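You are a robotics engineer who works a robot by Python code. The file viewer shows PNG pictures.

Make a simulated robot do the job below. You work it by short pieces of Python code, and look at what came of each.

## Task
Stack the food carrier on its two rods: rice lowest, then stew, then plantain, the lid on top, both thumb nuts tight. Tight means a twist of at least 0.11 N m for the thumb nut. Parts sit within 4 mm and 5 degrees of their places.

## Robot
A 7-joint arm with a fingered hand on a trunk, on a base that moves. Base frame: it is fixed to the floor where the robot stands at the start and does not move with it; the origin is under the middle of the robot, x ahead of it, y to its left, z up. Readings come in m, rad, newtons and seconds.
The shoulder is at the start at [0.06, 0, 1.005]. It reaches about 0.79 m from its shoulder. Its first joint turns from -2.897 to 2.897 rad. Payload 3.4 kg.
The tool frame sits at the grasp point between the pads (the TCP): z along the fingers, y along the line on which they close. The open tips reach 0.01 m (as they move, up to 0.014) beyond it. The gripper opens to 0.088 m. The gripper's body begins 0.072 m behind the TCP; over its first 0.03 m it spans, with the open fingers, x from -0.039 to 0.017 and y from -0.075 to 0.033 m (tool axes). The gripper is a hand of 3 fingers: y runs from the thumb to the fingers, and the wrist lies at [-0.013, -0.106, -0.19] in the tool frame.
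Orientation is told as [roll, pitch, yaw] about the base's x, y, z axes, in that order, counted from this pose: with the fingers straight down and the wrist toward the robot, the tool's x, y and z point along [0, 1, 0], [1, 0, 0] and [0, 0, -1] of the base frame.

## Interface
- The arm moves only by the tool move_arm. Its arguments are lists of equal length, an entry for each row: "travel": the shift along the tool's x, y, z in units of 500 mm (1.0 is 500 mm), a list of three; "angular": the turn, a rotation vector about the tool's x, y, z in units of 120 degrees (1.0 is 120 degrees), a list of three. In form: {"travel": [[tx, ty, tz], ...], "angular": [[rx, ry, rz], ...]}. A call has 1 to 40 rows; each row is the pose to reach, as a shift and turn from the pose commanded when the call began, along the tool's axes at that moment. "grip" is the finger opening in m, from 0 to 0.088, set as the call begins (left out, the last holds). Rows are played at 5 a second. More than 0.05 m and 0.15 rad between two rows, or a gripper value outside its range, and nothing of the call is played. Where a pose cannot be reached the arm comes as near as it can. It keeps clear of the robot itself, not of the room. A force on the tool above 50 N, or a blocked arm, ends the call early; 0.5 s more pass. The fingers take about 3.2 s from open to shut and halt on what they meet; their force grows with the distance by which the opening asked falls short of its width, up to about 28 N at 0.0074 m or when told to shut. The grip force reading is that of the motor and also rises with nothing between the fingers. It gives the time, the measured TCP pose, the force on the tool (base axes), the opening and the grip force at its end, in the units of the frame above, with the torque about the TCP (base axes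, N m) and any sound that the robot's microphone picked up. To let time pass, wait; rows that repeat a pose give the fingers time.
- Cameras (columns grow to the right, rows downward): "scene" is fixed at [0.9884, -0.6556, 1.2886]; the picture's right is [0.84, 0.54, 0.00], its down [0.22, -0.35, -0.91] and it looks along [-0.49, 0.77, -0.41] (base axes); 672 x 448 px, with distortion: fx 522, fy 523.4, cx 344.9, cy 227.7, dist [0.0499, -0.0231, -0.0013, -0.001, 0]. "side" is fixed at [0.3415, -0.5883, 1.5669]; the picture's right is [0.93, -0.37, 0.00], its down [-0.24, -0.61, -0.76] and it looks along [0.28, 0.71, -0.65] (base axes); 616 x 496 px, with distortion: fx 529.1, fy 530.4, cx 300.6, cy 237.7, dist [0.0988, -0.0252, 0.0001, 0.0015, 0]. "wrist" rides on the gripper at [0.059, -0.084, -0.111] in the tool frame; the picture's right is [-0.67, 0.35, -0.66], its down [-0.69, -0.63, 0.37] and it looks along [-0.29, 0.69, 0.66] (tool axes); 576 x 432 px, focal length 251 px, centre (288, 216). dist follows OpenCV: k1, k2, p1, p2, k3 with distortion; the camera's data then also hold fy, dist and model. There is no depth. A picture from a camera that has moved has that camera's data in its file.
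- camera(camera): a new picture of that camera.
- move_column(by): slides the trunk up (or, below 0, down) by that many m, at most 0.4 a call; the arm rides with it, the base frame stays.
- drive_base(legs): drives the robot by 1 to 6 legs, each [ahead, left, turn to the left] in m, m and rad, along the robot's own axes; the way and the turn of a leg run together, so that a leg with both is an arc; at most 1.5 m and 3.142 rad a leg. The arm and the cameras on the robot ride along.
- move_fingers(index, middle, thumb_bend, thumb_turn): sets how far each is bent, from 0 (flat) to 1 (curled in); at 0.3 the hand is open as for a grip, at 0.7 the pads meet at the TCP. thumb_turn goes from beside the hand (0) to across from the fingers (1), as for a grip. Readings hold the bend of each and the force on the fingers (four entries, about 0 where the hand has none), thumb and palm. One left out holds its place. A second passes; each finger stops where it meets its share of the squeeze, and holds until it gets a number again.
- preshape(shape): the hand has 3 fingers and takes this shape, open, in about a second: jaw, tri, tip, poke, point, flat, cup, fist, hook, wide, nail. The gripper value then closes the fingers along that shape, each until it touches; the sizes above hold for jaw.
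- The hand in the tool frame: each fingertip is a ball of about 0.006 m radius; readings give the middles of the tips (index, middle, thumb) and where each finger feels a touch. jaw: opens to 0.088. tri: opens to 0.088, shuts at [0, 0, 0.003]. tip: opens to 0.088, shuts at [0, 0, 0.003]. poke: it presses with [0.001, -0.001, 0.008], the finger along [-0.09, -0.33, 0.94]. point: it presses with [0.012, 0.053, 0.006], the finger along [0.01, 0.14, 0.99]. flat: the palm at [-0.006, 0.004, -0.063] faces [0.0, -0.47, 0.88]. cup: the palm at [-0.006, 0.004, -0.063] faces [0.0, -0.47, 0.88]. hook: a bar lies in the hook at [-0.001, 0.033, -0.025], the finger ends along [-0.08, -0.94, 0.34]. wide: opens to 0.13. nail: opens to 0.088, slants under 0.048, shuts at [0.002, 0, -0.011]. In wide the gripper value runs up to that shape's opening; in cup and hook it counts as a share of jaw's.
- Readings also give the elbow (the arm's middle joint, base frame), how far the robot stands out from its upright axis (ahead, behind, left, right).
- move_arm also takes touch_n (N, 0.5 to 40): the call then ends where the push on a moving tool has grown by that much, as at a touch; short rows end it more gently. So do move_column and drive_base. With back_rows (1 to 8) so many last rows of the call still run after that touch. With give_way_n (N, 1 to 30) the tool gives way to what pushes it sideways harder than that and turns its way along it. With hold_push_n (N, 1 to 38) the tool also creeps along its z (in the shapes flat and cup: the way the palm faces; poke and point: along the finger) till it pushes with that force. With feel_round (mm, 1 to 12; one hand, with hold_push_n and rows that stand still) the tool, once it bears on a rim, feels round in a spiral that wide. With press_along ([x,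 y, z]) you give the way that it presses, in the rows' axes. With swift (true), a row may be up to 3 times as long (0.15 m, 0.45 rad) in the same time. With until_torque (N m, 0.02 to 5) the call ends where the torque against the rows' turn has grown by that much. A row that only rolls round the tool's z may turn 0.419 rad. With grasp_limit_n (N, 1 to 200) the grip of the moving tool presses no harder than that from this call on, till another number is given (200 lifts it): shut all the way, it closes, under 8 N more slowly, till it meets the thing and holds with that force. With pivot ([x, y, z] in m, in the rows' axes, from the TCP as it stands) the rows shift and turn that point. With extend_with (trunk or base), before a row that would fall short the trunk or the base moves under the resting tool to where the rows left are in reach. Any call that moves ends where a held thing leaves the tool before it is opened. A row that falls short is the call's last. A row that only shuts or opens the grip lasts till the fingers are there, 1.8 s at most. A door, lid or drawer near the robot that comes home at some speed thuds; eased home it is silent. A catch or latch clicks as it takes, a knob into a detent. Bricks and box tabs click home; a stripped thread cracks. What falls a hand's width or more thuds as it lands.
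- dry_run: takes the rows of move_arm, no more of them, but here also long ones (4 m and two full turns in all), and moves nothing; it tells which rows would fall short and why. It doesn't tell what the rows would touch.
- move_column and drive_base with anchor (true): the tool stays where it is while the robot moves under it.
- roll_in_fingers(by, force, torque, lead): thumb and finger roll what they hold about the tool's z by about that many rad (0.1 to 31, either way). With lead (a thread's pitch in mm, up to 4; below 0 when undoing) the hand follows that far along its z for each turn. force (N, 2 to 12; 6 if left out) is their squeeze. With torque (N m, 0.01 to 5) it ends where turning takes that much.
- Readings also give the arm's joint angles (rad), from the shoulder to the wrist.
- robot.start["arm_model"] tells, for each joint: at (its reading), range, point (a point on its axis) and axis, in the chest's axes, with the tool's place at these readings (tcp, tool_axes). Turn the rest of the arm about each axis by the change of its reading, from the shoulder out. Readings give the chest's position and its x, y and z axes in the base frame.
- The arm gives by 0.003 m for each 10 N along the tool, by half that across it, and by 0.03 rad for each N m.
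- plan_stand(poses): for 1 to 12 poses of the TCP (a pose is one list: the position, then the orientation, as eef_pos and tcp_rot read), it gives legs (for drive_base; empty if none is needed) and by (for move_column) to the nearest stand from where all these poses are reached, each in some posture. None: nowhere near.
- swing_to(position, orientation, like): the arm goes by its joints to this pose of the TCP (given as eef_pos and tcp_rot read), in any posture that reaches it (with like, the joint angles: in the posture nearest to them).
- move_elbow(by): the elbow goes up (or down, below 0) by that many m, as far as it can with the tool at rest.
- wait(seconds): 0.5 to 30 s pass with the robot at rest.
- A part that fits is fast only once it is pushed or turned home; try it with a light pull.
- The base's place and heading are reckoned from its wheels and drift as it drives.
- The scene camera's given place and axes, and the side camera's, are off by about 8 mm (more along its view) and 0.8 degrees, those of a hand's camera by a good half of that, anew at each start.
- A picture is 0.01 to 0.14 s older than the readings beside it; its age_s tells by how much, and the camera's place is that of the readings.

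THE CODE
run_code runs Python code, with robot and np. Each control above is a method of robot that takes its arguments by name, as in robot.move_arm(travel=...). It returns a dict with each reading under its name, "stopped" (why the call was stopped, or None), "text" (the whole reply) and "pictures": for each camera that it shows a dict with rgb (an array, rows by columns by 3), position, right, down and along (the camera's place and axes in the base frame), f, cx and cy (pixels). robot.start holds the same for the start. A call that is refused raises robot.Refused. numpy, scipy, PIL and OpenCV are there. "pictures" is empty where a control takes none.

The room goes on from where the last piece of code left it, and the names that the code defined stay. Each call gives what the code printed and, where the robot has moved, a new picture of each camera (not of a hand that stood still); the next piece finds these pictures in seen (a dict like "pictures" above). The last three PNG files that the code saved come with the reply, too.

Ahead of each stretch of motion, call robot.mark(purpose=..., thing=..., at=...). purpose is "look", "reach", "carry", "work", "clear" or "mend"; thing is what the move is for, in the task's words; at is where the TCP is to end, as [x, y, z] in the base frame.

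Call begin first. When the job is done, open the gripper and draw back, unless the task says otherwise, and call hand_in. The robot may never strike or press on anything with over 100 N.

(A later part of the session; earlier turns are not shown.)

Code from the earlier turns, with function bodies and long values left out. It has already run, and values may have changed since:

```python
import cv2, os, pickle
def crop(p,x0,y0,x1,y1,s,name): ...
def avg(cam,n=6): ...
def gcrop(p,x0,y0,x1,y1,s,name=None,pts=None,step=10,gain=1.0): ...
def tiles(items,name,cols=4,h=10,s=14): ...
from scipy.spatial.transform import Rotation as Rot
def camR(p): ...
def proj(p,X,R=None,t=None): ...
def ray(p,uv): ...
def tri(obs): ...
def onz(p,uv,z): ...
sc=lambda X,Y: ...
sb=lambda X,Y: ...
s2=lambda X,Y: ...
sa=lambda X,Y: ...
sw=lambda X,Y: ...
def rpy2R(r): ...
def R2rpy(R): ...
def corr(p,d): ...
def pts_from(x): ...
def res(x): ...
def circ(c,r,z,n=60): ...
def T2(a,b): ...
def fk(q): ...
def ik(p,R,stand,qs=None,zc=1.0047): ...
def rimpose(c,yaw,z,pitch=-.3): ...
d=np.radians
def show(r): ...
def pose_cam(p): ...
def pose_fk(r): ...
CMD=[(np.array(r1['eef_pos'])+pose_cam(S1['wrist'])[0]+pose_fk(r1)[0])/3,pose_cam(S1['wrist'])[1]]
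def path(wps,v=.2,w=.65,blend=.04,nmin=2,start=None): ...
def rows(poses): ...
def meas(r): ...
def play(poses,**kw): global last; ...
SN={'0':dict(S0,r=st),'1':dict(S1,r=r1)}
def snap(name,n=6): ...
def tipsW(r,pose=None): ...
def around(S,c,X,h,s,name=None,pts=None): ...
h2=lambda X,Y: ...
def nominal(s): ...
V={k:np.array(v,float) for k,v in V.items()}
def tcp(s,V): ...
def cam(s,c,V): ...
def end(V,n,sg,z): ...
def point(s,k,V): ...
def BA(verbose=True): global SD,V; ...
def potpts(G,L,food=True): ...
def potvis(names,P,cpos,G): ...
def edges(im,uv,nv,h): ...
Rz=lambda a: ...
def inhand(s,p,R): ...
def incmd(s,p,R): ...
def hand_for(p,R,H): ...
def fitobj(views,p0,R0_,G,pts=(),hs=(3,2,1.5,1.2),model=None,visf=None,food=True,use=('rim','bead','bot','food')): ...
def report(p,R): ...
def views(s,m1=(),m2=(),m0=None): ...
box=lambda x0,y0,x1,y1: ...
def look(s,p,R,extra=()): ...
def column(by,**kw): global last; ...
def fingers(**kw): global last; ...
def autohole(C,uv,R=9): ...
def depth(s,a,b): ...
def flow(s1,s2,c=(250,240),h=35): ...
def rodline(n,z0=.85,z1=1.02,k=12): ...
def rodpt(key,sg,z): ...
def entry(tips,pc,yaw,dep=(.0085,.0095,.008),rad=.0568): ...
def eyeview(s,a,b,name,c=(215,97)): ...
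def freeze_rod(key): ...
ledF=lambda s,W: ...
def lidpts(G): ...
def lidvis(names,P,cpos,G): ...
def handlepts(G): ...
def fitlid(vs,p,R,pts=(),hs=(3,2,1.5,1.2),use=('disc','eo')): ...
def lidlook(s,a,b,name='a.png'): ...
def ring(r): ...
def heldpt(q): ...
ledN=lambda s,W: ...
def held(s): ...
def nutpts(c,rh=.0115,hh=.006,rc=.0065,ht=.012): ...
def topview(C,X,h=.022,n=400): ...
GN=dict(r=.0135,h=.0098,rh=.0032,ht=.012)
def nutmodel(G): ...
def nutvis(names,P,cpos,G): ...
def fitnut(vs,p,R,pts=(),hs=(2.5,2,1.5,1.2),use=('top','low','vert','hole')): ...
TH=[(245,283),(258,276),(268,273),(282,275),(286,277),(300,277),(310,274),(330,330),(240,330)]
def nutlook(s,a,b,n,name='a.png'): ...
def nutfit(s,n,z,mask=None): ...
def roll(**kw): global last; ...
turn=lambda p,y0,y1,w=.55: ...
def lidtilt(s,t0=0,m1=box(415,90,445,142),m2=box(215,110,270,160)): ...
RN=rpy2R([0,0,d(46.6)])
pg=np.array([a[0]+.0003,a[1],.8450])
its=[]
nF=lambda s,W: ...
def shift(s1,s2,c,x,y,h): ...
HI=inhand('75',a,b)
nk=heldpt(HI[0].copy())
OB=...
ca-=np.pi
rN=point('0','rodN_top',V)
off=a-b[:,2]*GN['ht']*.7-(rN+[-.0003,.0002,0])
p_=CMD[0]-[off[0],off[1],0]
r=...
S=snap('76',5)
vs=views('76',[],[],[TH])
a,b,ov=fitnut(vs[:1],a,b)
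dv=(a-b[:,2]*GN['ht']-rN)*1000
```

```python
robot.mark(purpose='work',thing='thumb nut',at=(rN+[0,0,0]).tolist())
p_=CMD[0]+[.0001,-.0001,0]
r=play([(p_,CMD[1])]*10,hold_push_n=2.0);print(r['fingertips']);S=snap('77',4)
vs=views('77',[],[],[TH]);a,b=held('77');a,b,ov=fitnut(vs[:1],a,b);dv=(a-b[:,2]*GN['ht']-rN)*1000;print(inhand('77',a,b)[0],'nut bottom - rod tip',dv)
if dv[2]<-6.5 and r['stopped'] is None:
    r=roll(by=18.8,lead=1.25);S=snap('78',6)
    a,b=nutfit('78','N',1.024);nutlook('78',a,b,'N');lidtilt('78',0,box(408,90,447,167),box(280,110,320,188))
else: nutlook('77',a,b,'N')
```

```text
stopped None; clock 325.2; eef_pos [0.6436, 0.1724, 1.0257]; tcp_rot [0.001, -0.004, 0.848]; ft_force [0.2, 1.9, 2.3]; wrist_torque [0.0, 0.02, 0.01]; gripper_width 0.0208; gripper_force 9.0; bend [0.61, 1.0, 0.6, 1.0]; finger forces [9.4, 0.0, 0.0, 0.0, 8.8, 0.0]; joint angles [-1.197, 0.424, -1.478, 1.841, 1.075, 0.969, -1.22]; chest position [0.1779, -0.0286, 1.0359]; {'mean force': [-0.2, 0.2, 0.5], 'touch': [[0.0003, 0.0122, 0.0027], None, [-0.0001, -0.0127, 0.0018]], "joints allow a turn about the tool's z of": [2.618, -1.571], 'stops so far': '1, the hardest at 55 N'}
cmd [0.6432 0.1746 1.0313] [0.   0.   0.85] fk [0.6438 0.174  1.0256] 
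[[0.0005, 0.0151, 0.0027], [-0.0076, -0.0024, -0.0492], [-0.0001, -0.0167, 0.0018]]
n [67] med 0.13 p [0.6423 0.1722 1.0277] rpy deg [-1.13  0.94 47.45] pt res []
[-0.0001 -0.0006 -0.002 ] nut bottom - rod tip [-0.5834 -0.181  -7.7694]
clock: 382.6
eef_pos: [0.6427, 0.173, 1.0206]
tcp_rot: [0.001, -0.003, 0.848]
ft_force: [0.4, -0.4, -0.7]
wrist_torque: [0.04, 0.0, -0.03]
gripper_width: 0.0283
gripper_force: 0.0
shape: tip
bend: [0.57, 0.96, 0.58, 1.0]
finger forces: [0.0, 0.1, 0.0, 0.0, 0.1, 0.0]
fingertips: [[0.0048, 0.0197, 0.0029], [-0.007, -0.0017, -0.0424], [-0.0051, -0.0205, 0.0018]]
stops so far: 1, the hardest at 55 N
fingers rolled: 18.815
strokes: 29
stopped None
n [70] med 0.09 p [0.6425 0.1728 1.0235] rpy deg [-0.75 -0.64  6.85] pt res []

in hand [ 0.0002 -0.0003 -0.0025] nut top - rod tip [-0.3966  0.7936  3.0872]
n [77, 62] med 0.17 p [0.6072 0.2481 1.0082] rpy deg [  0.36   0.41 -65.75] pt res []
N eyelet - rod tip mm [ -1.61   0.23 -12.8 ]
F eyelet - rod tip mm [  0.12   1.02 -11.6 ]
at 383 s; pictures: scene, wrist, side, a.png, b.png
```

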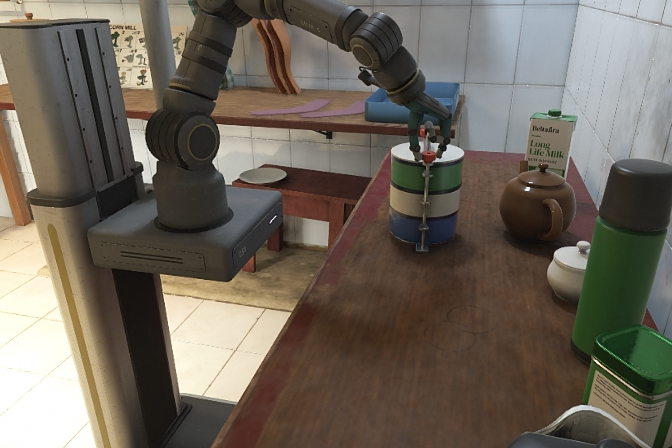

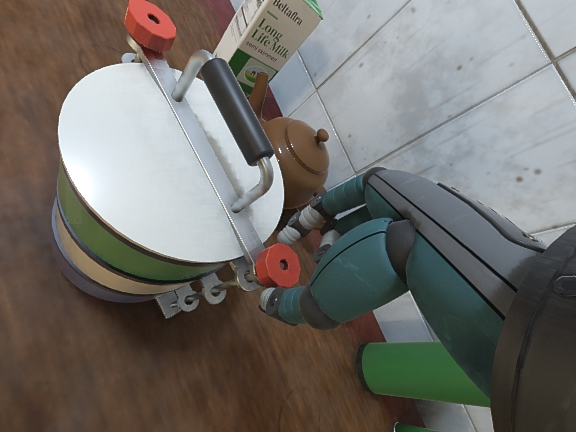

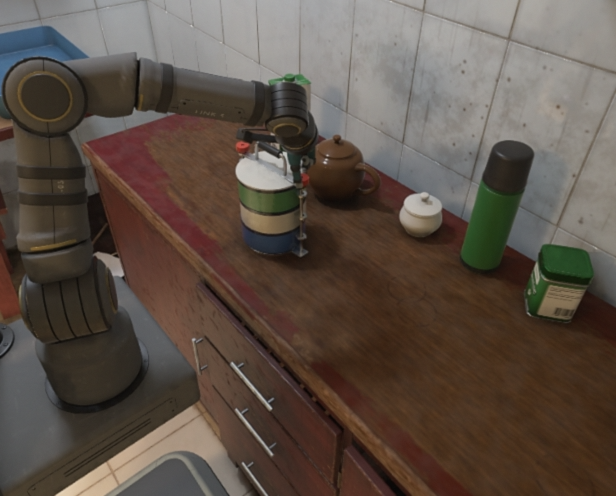

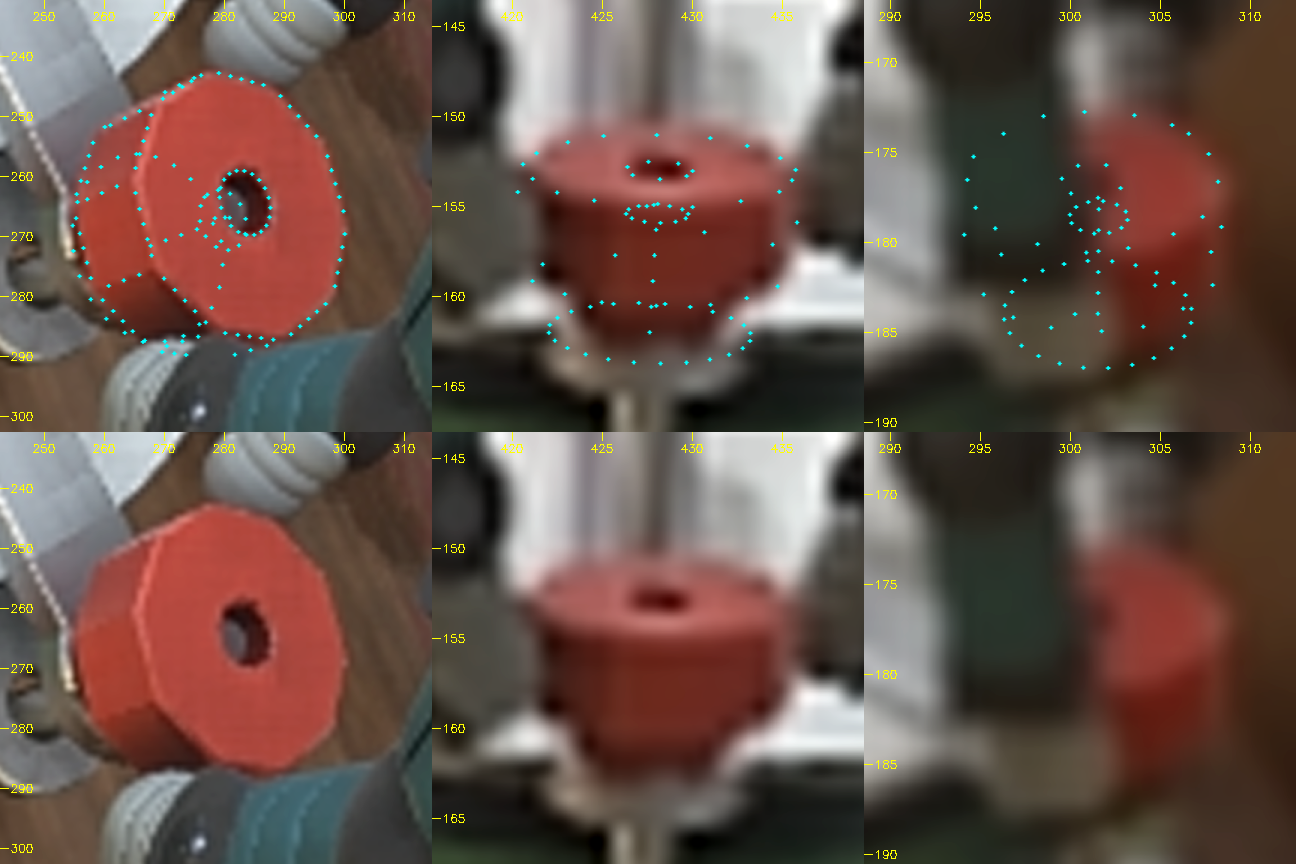

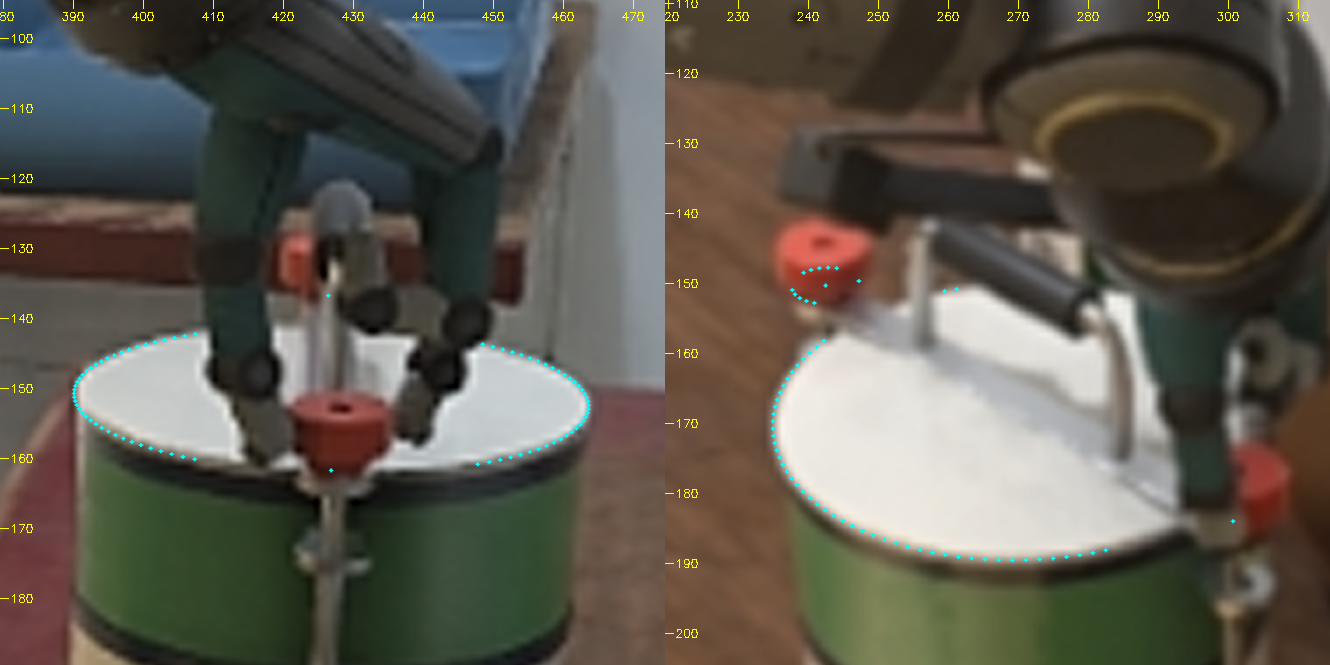

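```python
r=roll(by=6.3,lead=1.25,force=8);S=snap('79',6)
a,b=nutfit('79','N',1.023);nutlook('79',a,b,'N');yawNut=Rot.from_matrix(b).as_euler('xyz',degrees=True)[2];lidtilt('79',0,box(408,90,447,167),box(280,110,320,188))
```

```text
clock: 427.1
eef_pos: [0.6471, 0.1642, 1.0239]
tcp_rot: [-0.008, -0.009, 0.121]
ft_force: [0.0, 0.2, -0.3]
mean force: [0.0, -0.09, 0.17]
wrist_torque: [-0.01, 0.01, -0.02]
gripper_width: 0.0
gripper_force: 28.2
shape: tip
bend: [0.78, 0.96, 0.85, 1.0]
finger forces: [0.1, 0.0, 0.1, 0.0, 0.0, 0.0]
fingertips: [[0.0044, -0.0148, -0.0046], [-0.0078, -0.0012, -0.0442], [-0.0037, 0.0084, -0.0042]]
stops so far: 1, the hardest at 55 N
fingers rolled: 4.59
strokes: 7
stopped: the grip shut on nothing
stopped the grip shut on nothing
n [27] med 0.08 p [0.6399 0.1739 1.0266] rpy deg [ 5.81  1.38 10.68] pt res []

in hand [ 0.0111 -0.006  -0.003 ] nut top - rod tip [-3.0024  1.8725  6.165 ]
n [48, 36] med 0.16 p [0.5979 0.241  1.0071] rpy deg [ -1.96   1.48 -75.03] pt res []
N eyelet - rod tip mm [-23.54 -11.33 -15.53]
F eyelet - rod tip mm [  3.52  -1.57 -11.23]
at 428 s; pictures: scene, wrist, side, a.png, b.png
```

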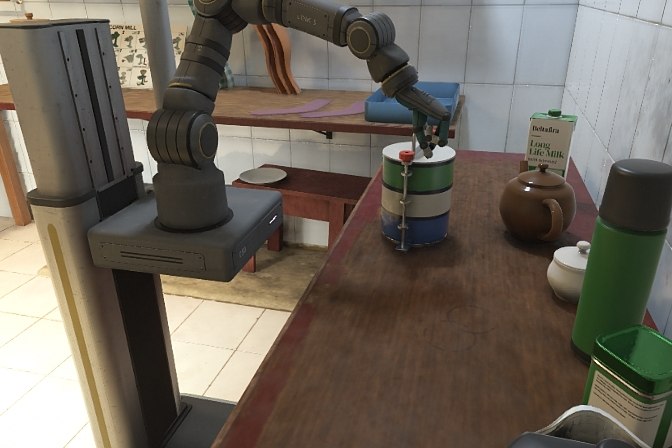

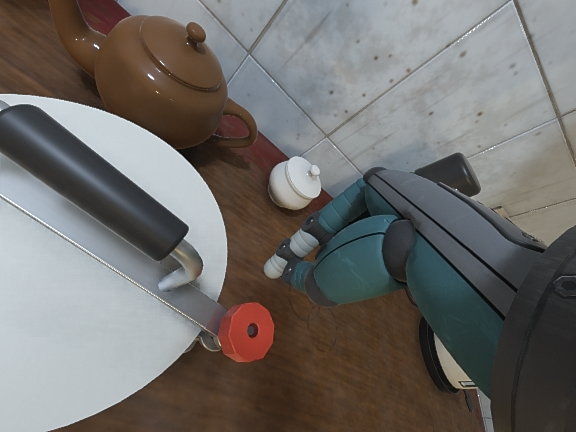

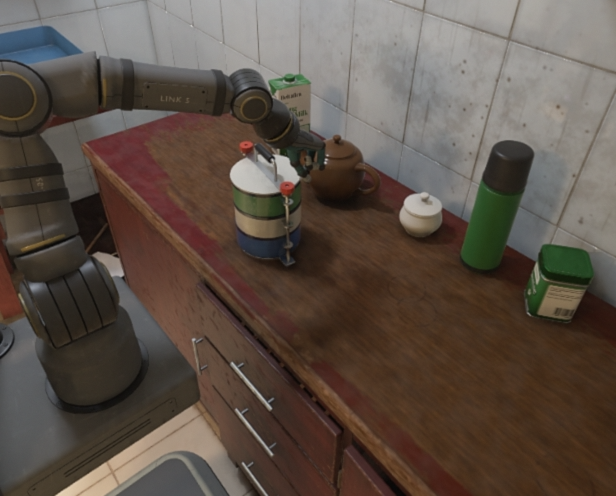

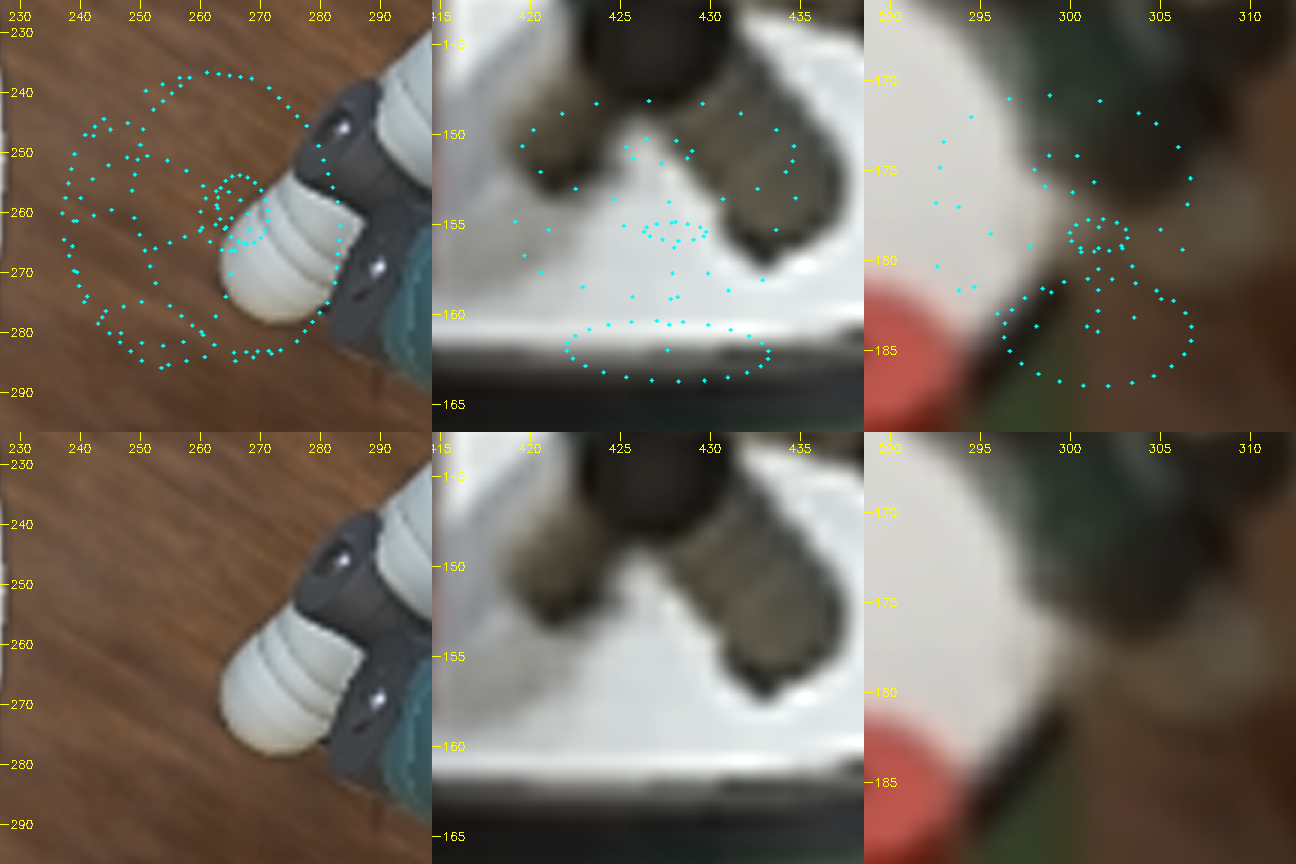

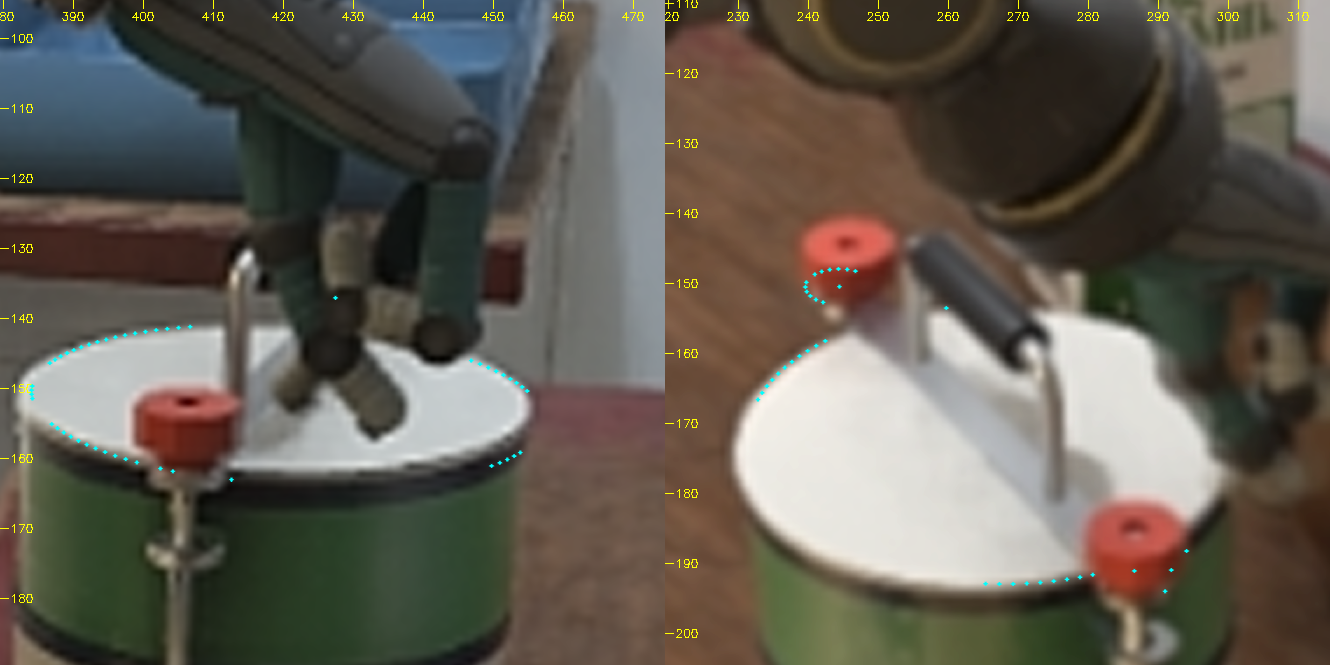

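```python
print(r['text']);print([k for k in r])
Cw,Cs,Cd=[v[0] for v in views('79')]
XN=tri([(Cw,(252.5,330.3)),(Cs,(406.3,152.0)),(Cd,(286.7,184.8))]);print(XN)
XF=onz(Cd,(245.6,144.3),1.0233);print(XF,np.linalg.norm(XF-XN[0]),(XF+XN[0])/2,np.degrees(np.arctan2(*(XF-XN[0])[[1,0]])))
tiles([(Cw,252.5,330.3),(Cs,406.3,152),(Cd,286.7,184.8),(Cd,245.6,144.3)],'a.png',cols=4,h=10,s=16)
gcrop(Cs,360,105,480,260,7,'b.png',gain=1.3);gcrop(Cd,210,120,340,275,7,'c.png',gain=1.3)
```

```text
clock: 427.1
eef_pos: [0.6471, 0.1642, 1.0239]
tcp_rot: [-0.008, -0.009, 0.121]
ft_force: [0.0, 0.2, -0.3]
mean force: [0.0, -0.09, 0.17]
wrist_torque: [-0.01, 0.01, -0.02]
gripper_width: 0.0
gripper_force: 28.2
shape: tip
bend: [0.78, 0.96, 0.85, 1.0]
finger forces: [0.1, 0.0, 0.1, 0.0, 0.0, 0.0]
fingertips: [[0.0044, -0.0148, -0.0046], [-0.0078, -0.0012, -0.0442], [-0.0037, 0.0084, -0.0042]]
joint angles: [-1.511, 0.565, -1.684, 1.922, 0.714, 0.689, -0.229]
elbow: [0.2328, 0.1324, 1.2574]
trunk travel left (down, up): [-0.509, 0.081]
robot x, y, heading: [0.1783, -0.0308, 0.315]
stands out: [0.542, 0.271, 0.264, 0.276]
chest position: [0.1779, -0.0286, 1.0354]
chest axes: [[0.9507, 0.31, 0.0004], [-0.31, 0.9507, -0.0008], [-0.0006, 0.0007, 1.0]]
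stops so far: 1, the hardest at 55 N
fingers rolled: 4.59
strokes: 7
stopped: the grip shut on nothing
['stopped', 'text', 'clock', 'eef_pos', 'tcp_rot', 'ft_force', 'mean force', 'wrist_torque', 'gripper_width', 'gripper_force', 'shape', 'bend', 'finger forces', 'fingertips', 'joint angles', 'elbow', 'trunk travel left (down, up)', 'robot x, y, heading', 'stands out', 'chest position', 'chest axes', 'stops so far', 'fingers rolled', 'strokes', 'pictures']
(array([0.6079, 0.1573, 1.0238]), [array([ 0.7, -0.3]), array([-0. ,  0.2]), array([-0.2, -0.1])])
[0.5796 0.3202 1.0233] 0.16543516831518515 [0.5937 0.2388 1.0235] 99.85878886049723
at 428 s; pictures: a.png, b.png, c.png
```

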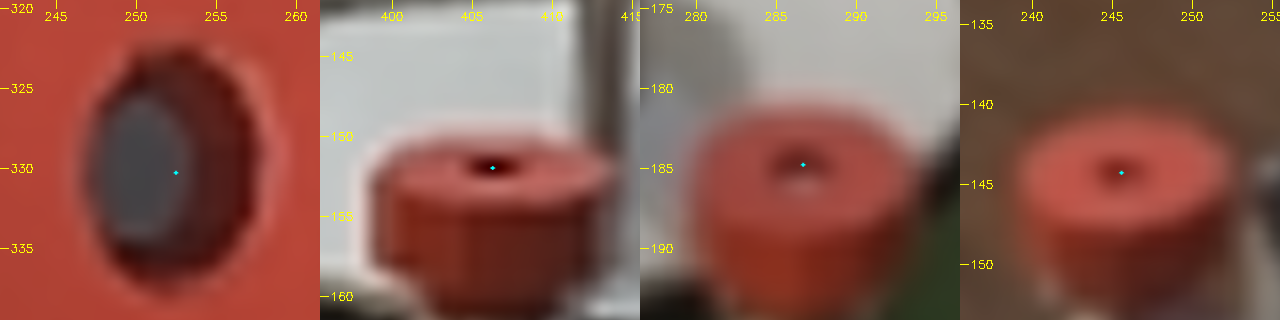

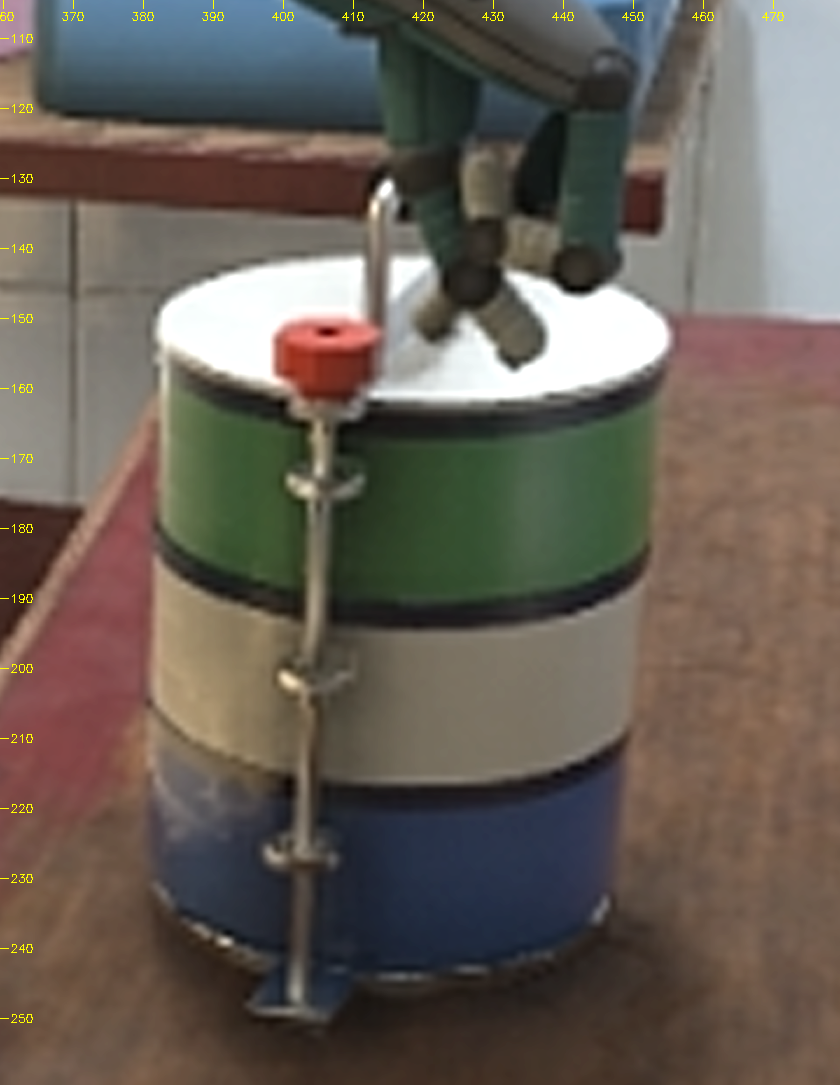

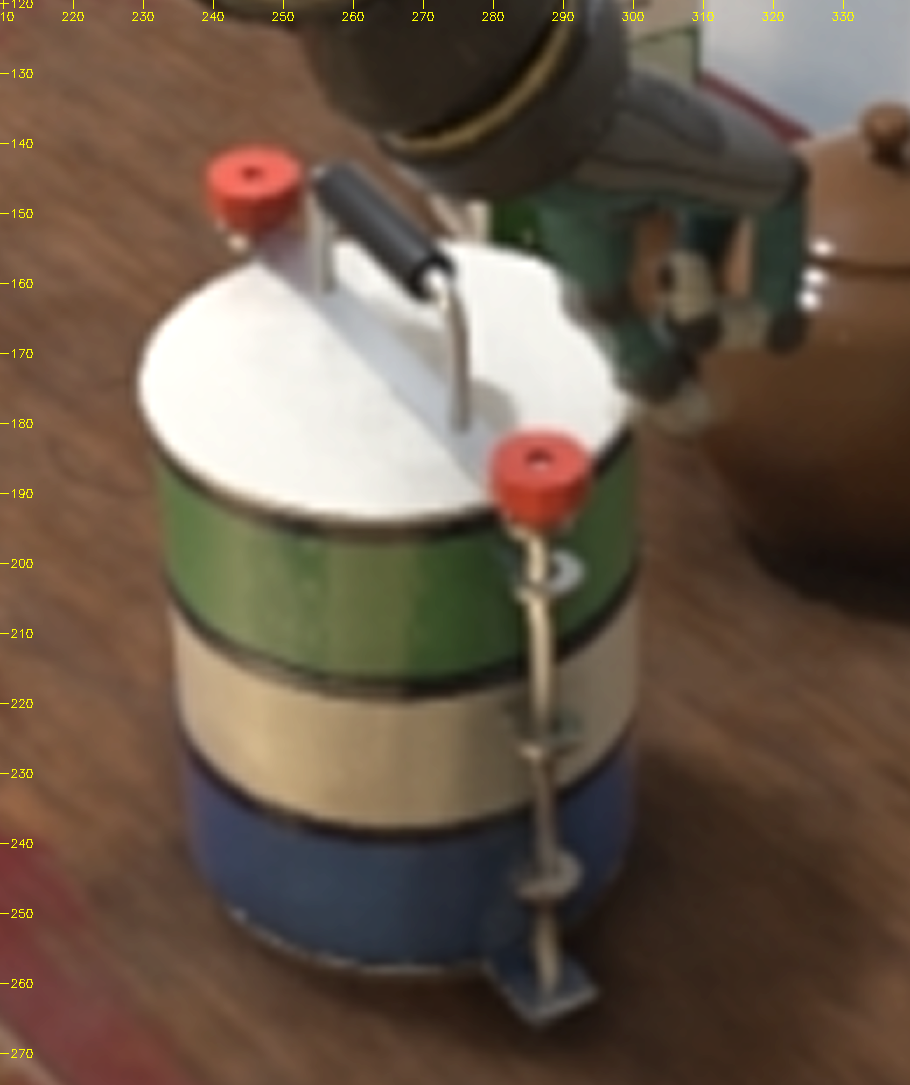

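```python
print([k for k in robot.camera(camera='wrist')])
OB_old=list(OB);V['rodC']=V['rod'].copy()
V['rod']=np.array([*((XF+XN[0])/2)[:2],np.arctan2(*(XF-XN[0])[[1,0]])]);cx,cy,ca=V['rod'];ca-=np.pi;rF=point('0','rodF_top',V);rN=point('0','rodN_top',V);print(rN,rF)
a,b=nutfit('79','N',1.0236,[(0,0),(1,0),(1,1)]);yn=Rot.from_matrix(b).as_euler('xyz',degrees=True)[2];yn=(yn-18)%36+18;print(yn)
lidtilt('79',0,box(396,90,450,166),box(276,110,330,198))
CMD[0],CMD[1]=tcp('79',V);RS=rpy2R([0,0,d(yn)]);pN=np.r_[XN[0][:2],1.0212]
robot.mark(purpose='mend',thing='thumb nut',at=pN.tolist())
pp=path([(CMD[0]+[.002,0,.022],CMD[1]),(pN+[0,0,.02],RS)],v=.04,w=.45,blend=.008)
r=play(pp,grip=.036);print(r['fingertips']);S=snap('80',6)
TH2=[(240,292),(262,284),(300,284),(330,330),(240,330)]
a,b=nutfit('80','N',1.0236,TH2);nutlook('80',a,b,'N')
```

```text
['stopped', 'text', 'taken', 'pictures']
[0.608  0.1568 1.0204] [0.5795 0.3207 1.0204]
n [102] med 0.09 p [0.6079 0.1574 1.0233] rpy deg [-0.15  0.03 10.66] pt res []

in hand [-0.0014 -0.0398  0.0001] nut top - rod tip [-0.07    0.5301  2.8634]
46.66040296879966
n [55, 66] med 0.1 p [0.5937 0.2391 1.0083] rpy deg [  0.22   0.41 -81.04] pt res []
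N eyelet - rod tip mm [ -1.28   0.14 -12.74]
F eyelet - rod tip mm [  1.3    0.56 -11.54]
stopped None; clock 431.6; eef_pos [0.6077, 0.1577, 1.0403]; tcp_rot [-0.007, -0.007, 0.815]; ft_force [-0.7, -0.4, 0.0]; wrist_torque [0.01, 0.0, 0.01]; gripper_width 0.0353; gripper_force 0.1; bend [0.52, 0.93, 0.54, 1.0]; finger forces [0.0, 0.0, 0.0, 0.1, 0.0, 0.1]; joint angles [-1.885, 0.18, -2.033, 1.972, 0.738, 0.813, -1.012]; chest position [0.1771, -0.0291, 1.035]; {"joints allow a turn about the tool's z of": [2.793, -2.094], 'stops so far': '1, the hardest at 55 N'}
cmd [0.6079 0.1573 1.0412] [0.     0.     0.8144] fk [0.609  0.1576 1.0405] 
[[0.0002, 0.0238, 0.0033], [-0.0076, -0.0025, -0.0403], [-0.0001, -0.0247, 0.0033]]
n [80] med 0.09 p [0.6079 0.1575 1.0225] rpy deg [-0.76 -0.64 11.22] pt res []

in hand [ 0.0003 -0.0003  0.0179] nut top - rod tip [-0.0883  0.6994  2.0643]
at 432 s; pictures: scene, wrist, side, b.png, a.png
```

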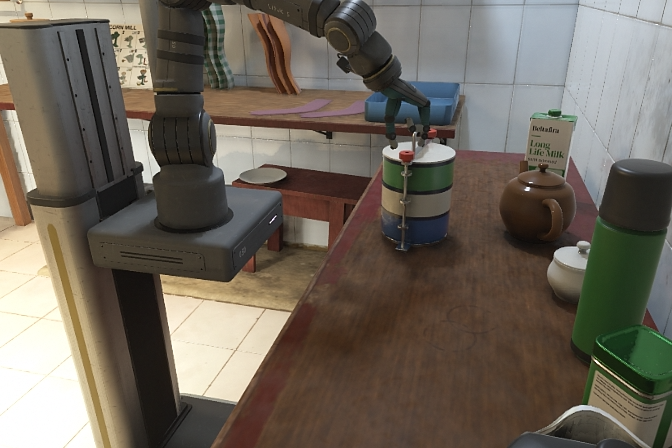

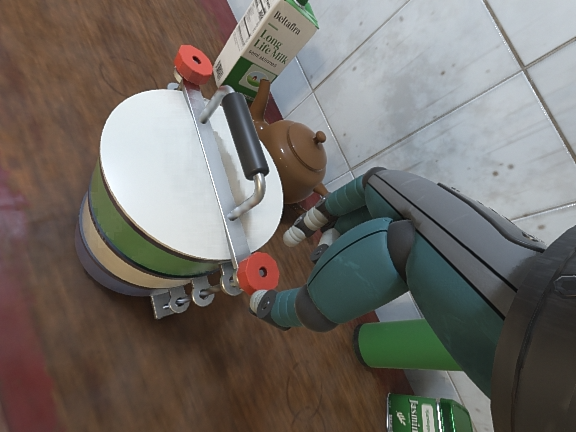

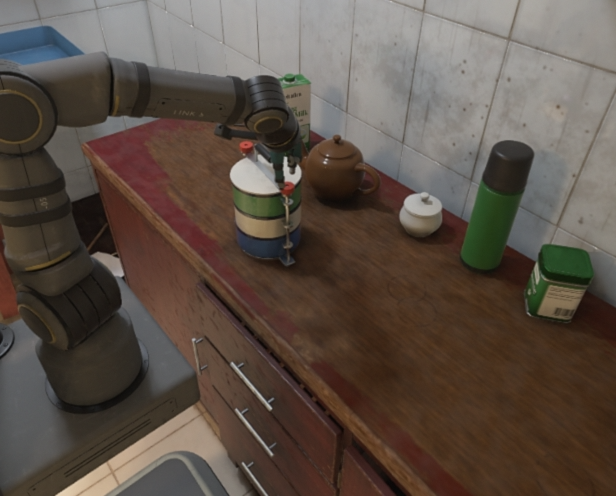

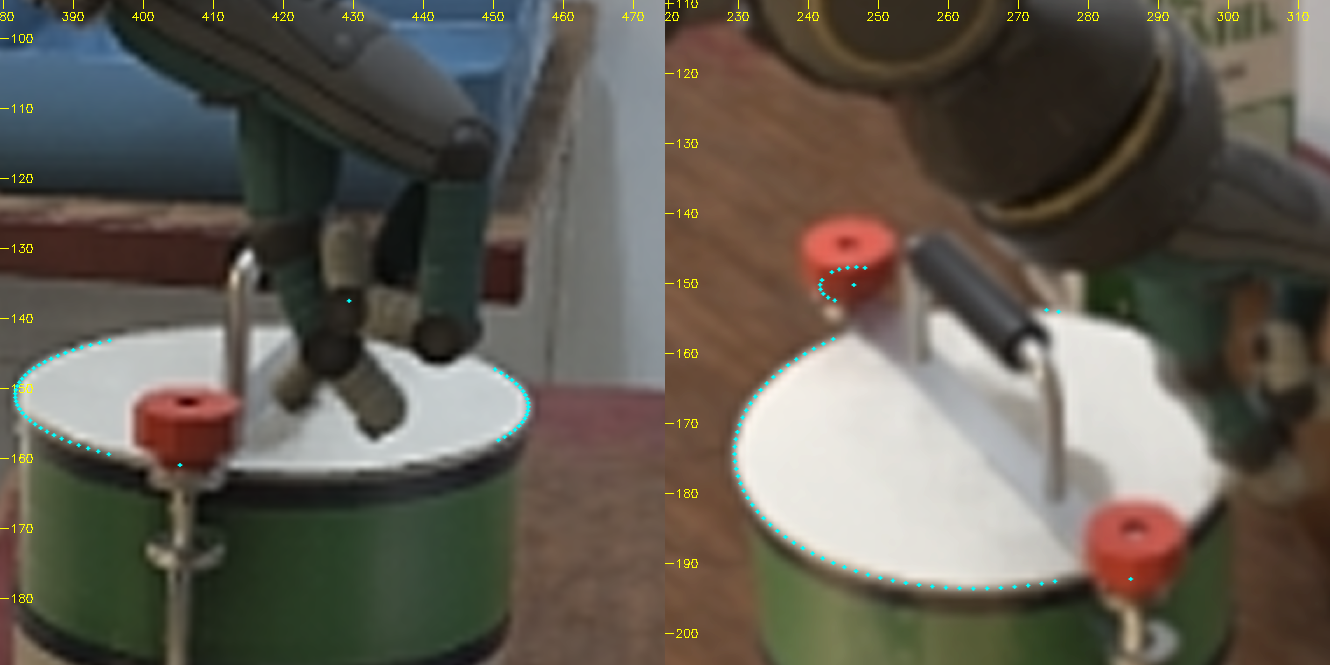

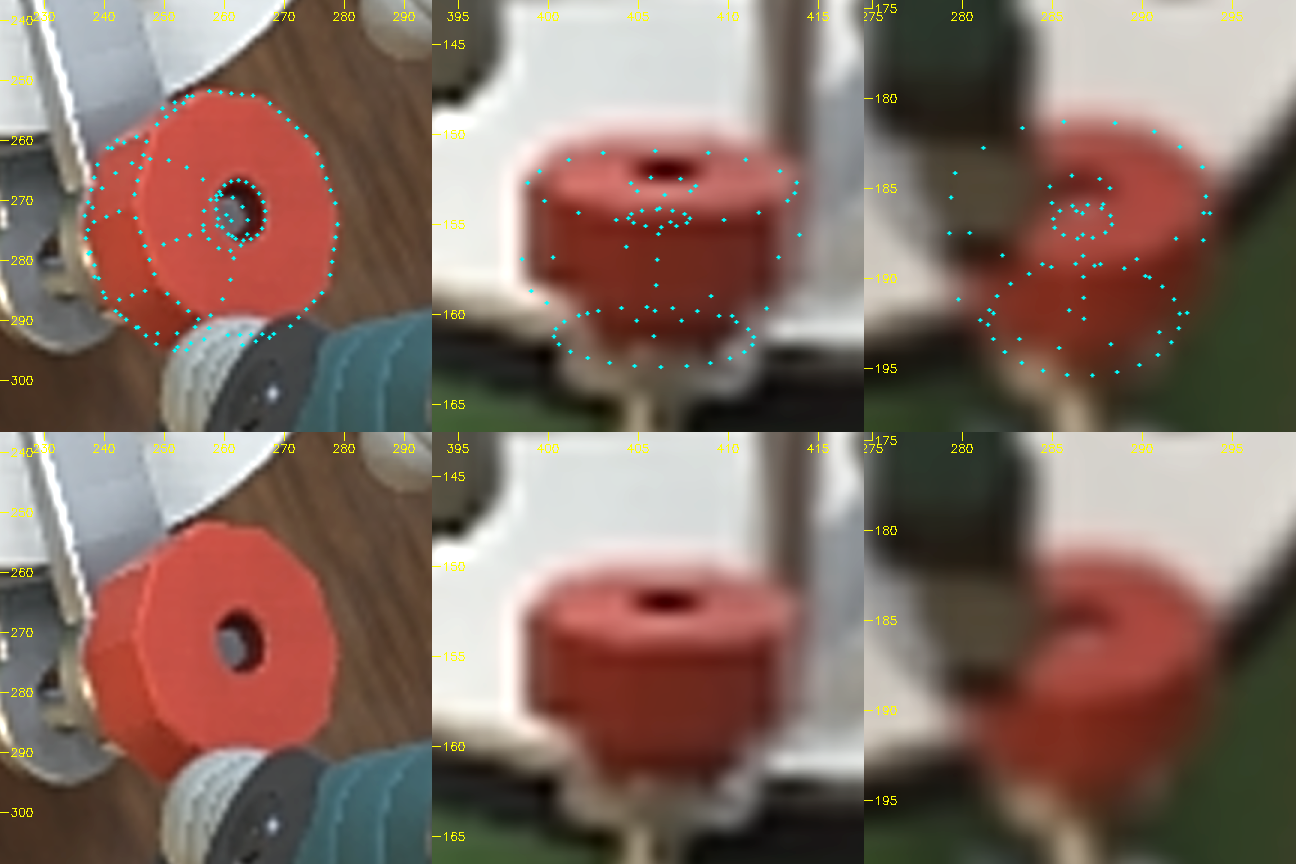

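```python
CMD[0],CMD[1]=tcp('80',V);y0=d(47);RS=rpy2R([0,0,y0]);pN=a+[0,0,-.0021]+RS@[0,.0003,0]
robot.mark(purpose='work',thing='thumb nut',at=pN.tolist())
r=play(path([(pN,RS)],v=.03),grip=.033)
r=play([(pN,RS)],grip=.015);print(r['fingertips']);S=snap('81',5);a,b=nutfit('81','N',1.023)
if r['stopped'] is None and np.linalg.norm(r['mean force'])<3.5 and r['finger forces'][0]>12 and abs(inhand('81',a,b)[0][0])<.0012:
    pp=[(pN,rpy2R([0,0,y0-.025*k])) for k in range(1,19)]
    r=play(pp,until_torque=.15);print(r['text']);S=snap('82',5);a,b=nutfit('82','N',1.023);nutlook('82',a,b,'N')
else: nutlook('81',a,b,'N')
```

```text
stopped None; clock 433.2; eef_pos [0.6082, 0.1571, 1.0205]; tcp_rot [0.005, 0.002, 0.815]; ft_force [-0.5, -0.3, -0.2]; wrist_torque [-0.01, 0.01, -0.01]; gripper_width 0.0314; gripper_force 0.0; bend [0.55, 0.93, 0.56, 1.0]; finger forces [0.1, 0.1, 0.1, 0.0, 0.0, 0.1]; joint angles [-1.862, 0.127, -1.984, 2.009, 0.712, 0.749, -1.016]; chest position [0.1771, -0.0292, 1.035]; {"joints allow a turn about the tool's z of": [2.793, -2.094], 'stops so far': '1, the hardest at 55 N'}
cmd [0.6081 0.1578 1.0204] [0.     0.     0.8203] fk [0.6087 0.1564 1.0204] 
stopped None; clock 434.6; eef_pos [0.6079, 0.157, 1.0202]; tcp_rot [0.005, 0.002, 0.815]; ft_force [-0.5, -0.8, 0.3]; wrist_torque [-0.01, 0.0, 0.0]; gripper_width 0.0187; gripper_force 17.2; bend [0.61, 0.97, 0.61, 1.0]; finger forces [19.6, 0.0, 0.1, 0.1, 20.8, 0.1]; joint angles [-1.864, 0.126, -1.984, 2.009, 0.712, 0.747, -1.019]; chest position [0.177, -0.0292, 1.035]; {'mean force': [-0.44, -0.19, -0.03], 'touch': [[0.0002, 0.0134, 0.003], None, [-0.0005, -0.0123, 0.0021]], "joints allow a turn about the tool's z of": [2.793, -2.094], 'stops so far': '1, the hardest at 55 N'}
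cmd [0.6081 0.1578 1.0204] [0.     0.     0.8203] fk [0.6087 0.157  1.0204] 
[[0.0006, 0.0151, 0.0025], [-0.0074, -0.003, -0.0442], [0.0004, -0.0159, 0.0028]]
n [71] med 0.12 p [0.6071 0.1568 1.0236] rpy deg [-1.89  0.23 10.6 ] pt res []

in hand [ 0.0013 -0.0003 -0.0029] nut top - rod tip [-0.8588 -0.0181  3.2023]
at 435 s; pictures: scene, wrist, side, a.png
```

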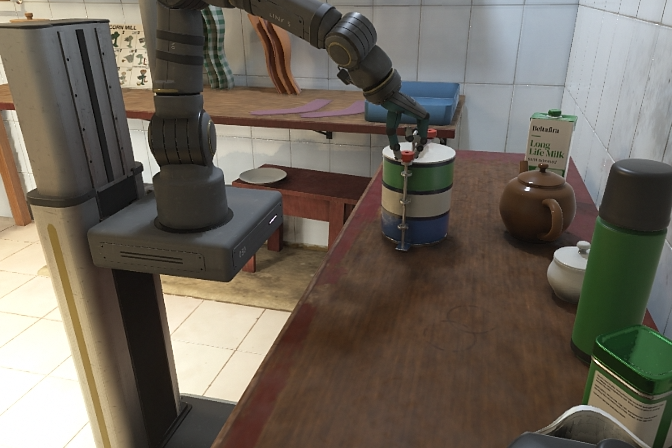

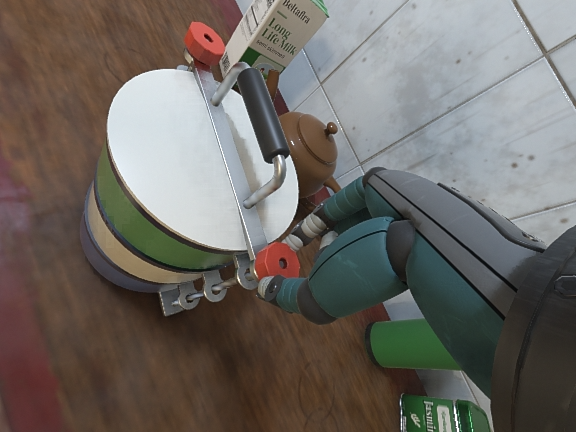

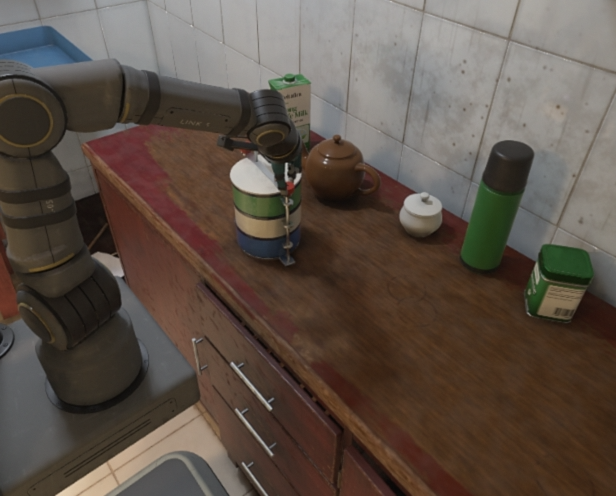

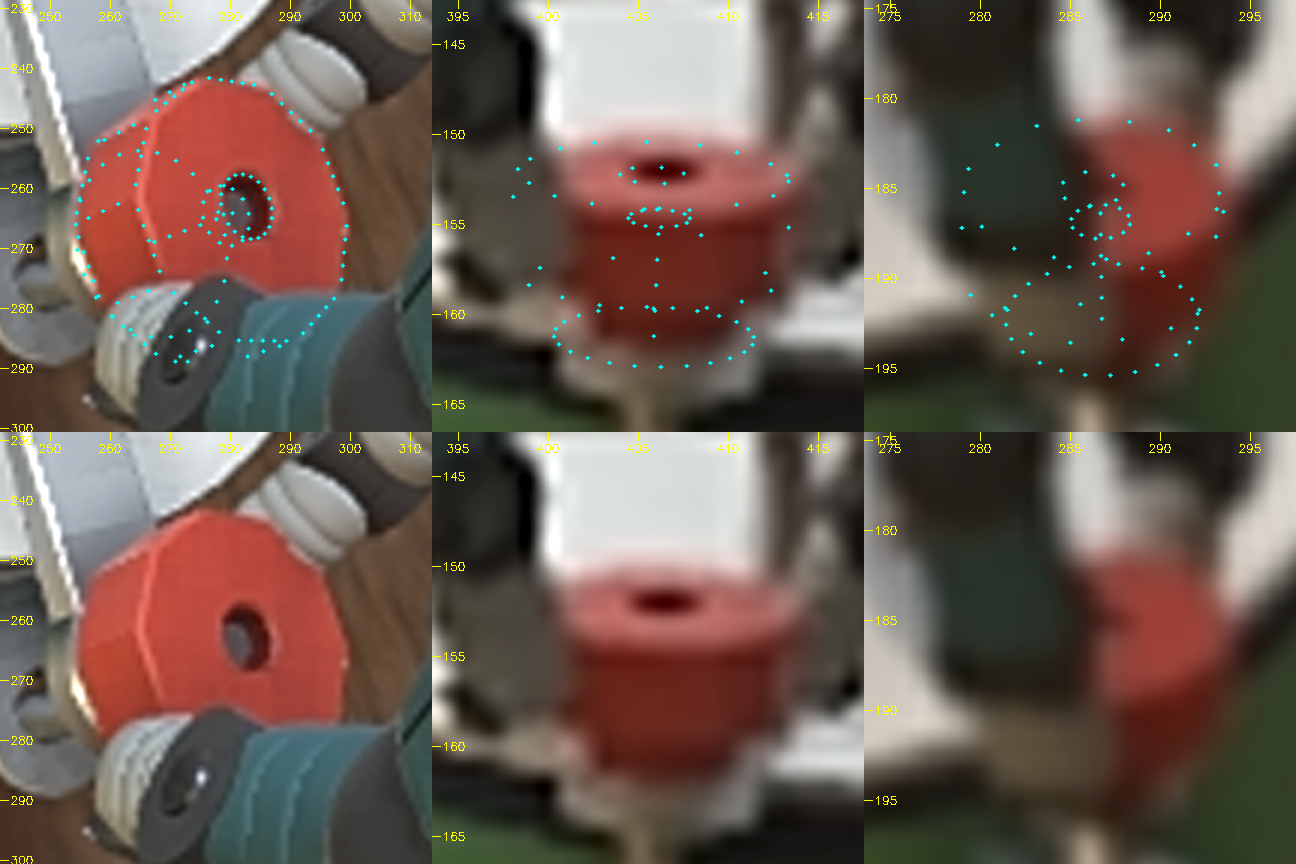

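```python
piv=pN+RS@[.0009,-.0002,0]
pp=[(piv-rpy2R([0,0,y0-.025*k])@[.0009,-.0002,0],rpy2R([0,0,y0-.025*k])) for k in range(1,17)]
r=play(pp,until_torque=.15);print(r['text']);S=snap('82',5);a,b=nutfit('82','N',1.023);nutlook('82',a,b,'N')
print(shift('81','82','side',246,146,10),shift('81','82','scene',402,244,14))
```

```text
stopped stopped in row 5: the torque grew by the amount asked; the commanded pose is now the measured one; clock 436.5; eef_pos [0.6079, 0.1571, 1.0205]; tcp_rot [0.003, -0.002, 0.716]; ft_force [-0.4, 1.2, 1.3]; wrist_torque [0.0, 0.01, 0.18]; gripper_width 0.0182; gripper_force 16.0; bend [0.61, 1.0, 0.61, 1.0]; finger forces [16.5, 0.0, 0.0, 0.0, 16.2, 0.0]; joint angles [-1.864, 0.206, -1.993, 2.04, 0.759, 0.723, -0.949]; chest position [0.177, -0.029, 1.035]; {'touch': [[-0.0005, 0.0129, 0.003], None, [-0.0013, -0.0117, 0.0014]], "joints allow a turn about the tool's z of": [2.793, -2.269], 'stops so far': '1, the hardest at 55 N', 'stopped in row 5': 'the torque grew by the amount asked; the commanded pose is now the measured one'}
cmd [0.6079 0.1571 1.0205] [ 0.003 -0.002  0.716] fk [0.6077 0.1574 1.0203] 
clock: 436.5
eef_pos: [0.6079, 0.1571, 1.0205]
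tcp_rot: [0.003, -0.002, 0.716]
ft_force: [-0.4, 1.2, 1.3]
wrist_torque: [0.0, 0.01, 0.18]
gripper_width: 0.0182
gripper_force: 16.0
shape: tip
bend: [0.61, 1.0, 0.61, 1.0]
finger forces: [16.5, 0.0, 0.0, 0.0, 16.2, 0.0]
fingertips: [[0.0003, 0.0166, 0.0025], [-0.0069, -0.0015, -0.0495], [-0.0015, -0.016, 0.0016]]
touch: [[-0.0005, 0.0129, 0.003], -, [-0.0013, -0.0117, 0.0014]]
joint angles: [-1.864, 0.206, -1.993, 2.04, 0.759, 0.723, -0.949]
elbow: [0.2374, 0.0389, 1.2917]
joints allow a turn about the tool's z of: [2.793, -2.269]
trunk travel left (down, up): [-0.509, 0.081]
robot x, y, heading: [0.1783, -0.0308, 0.315]
stands out: [0.506, 0.271, 0.264, 0.276]
chest position: [0.177, -0.029, 1.035]
chest axes: [[0.9507, 0.31, 0.0005], [-0.31, 0.9507, -0.0007], [-0.0007, 0.0006, 1.0]]
stops so far: 1, the hardest at 55 N
stopped in row 5: the torque grew by the amount asked; the commanded pose is now the measured one
n [70] med 0.1 p [0.6057 0.1571 1.0252] rpy deg [-0.97  0.96 11.59] pt res []

in hand [ 0.0008 -0.0013 -0.0046] nut top - rod tip [-2.2713  0.282   4.7183]
[ 0.34 -0.43] [ 0.04 -0.21]
at 436 s; pictures: scene, wrist, side, a.png
```

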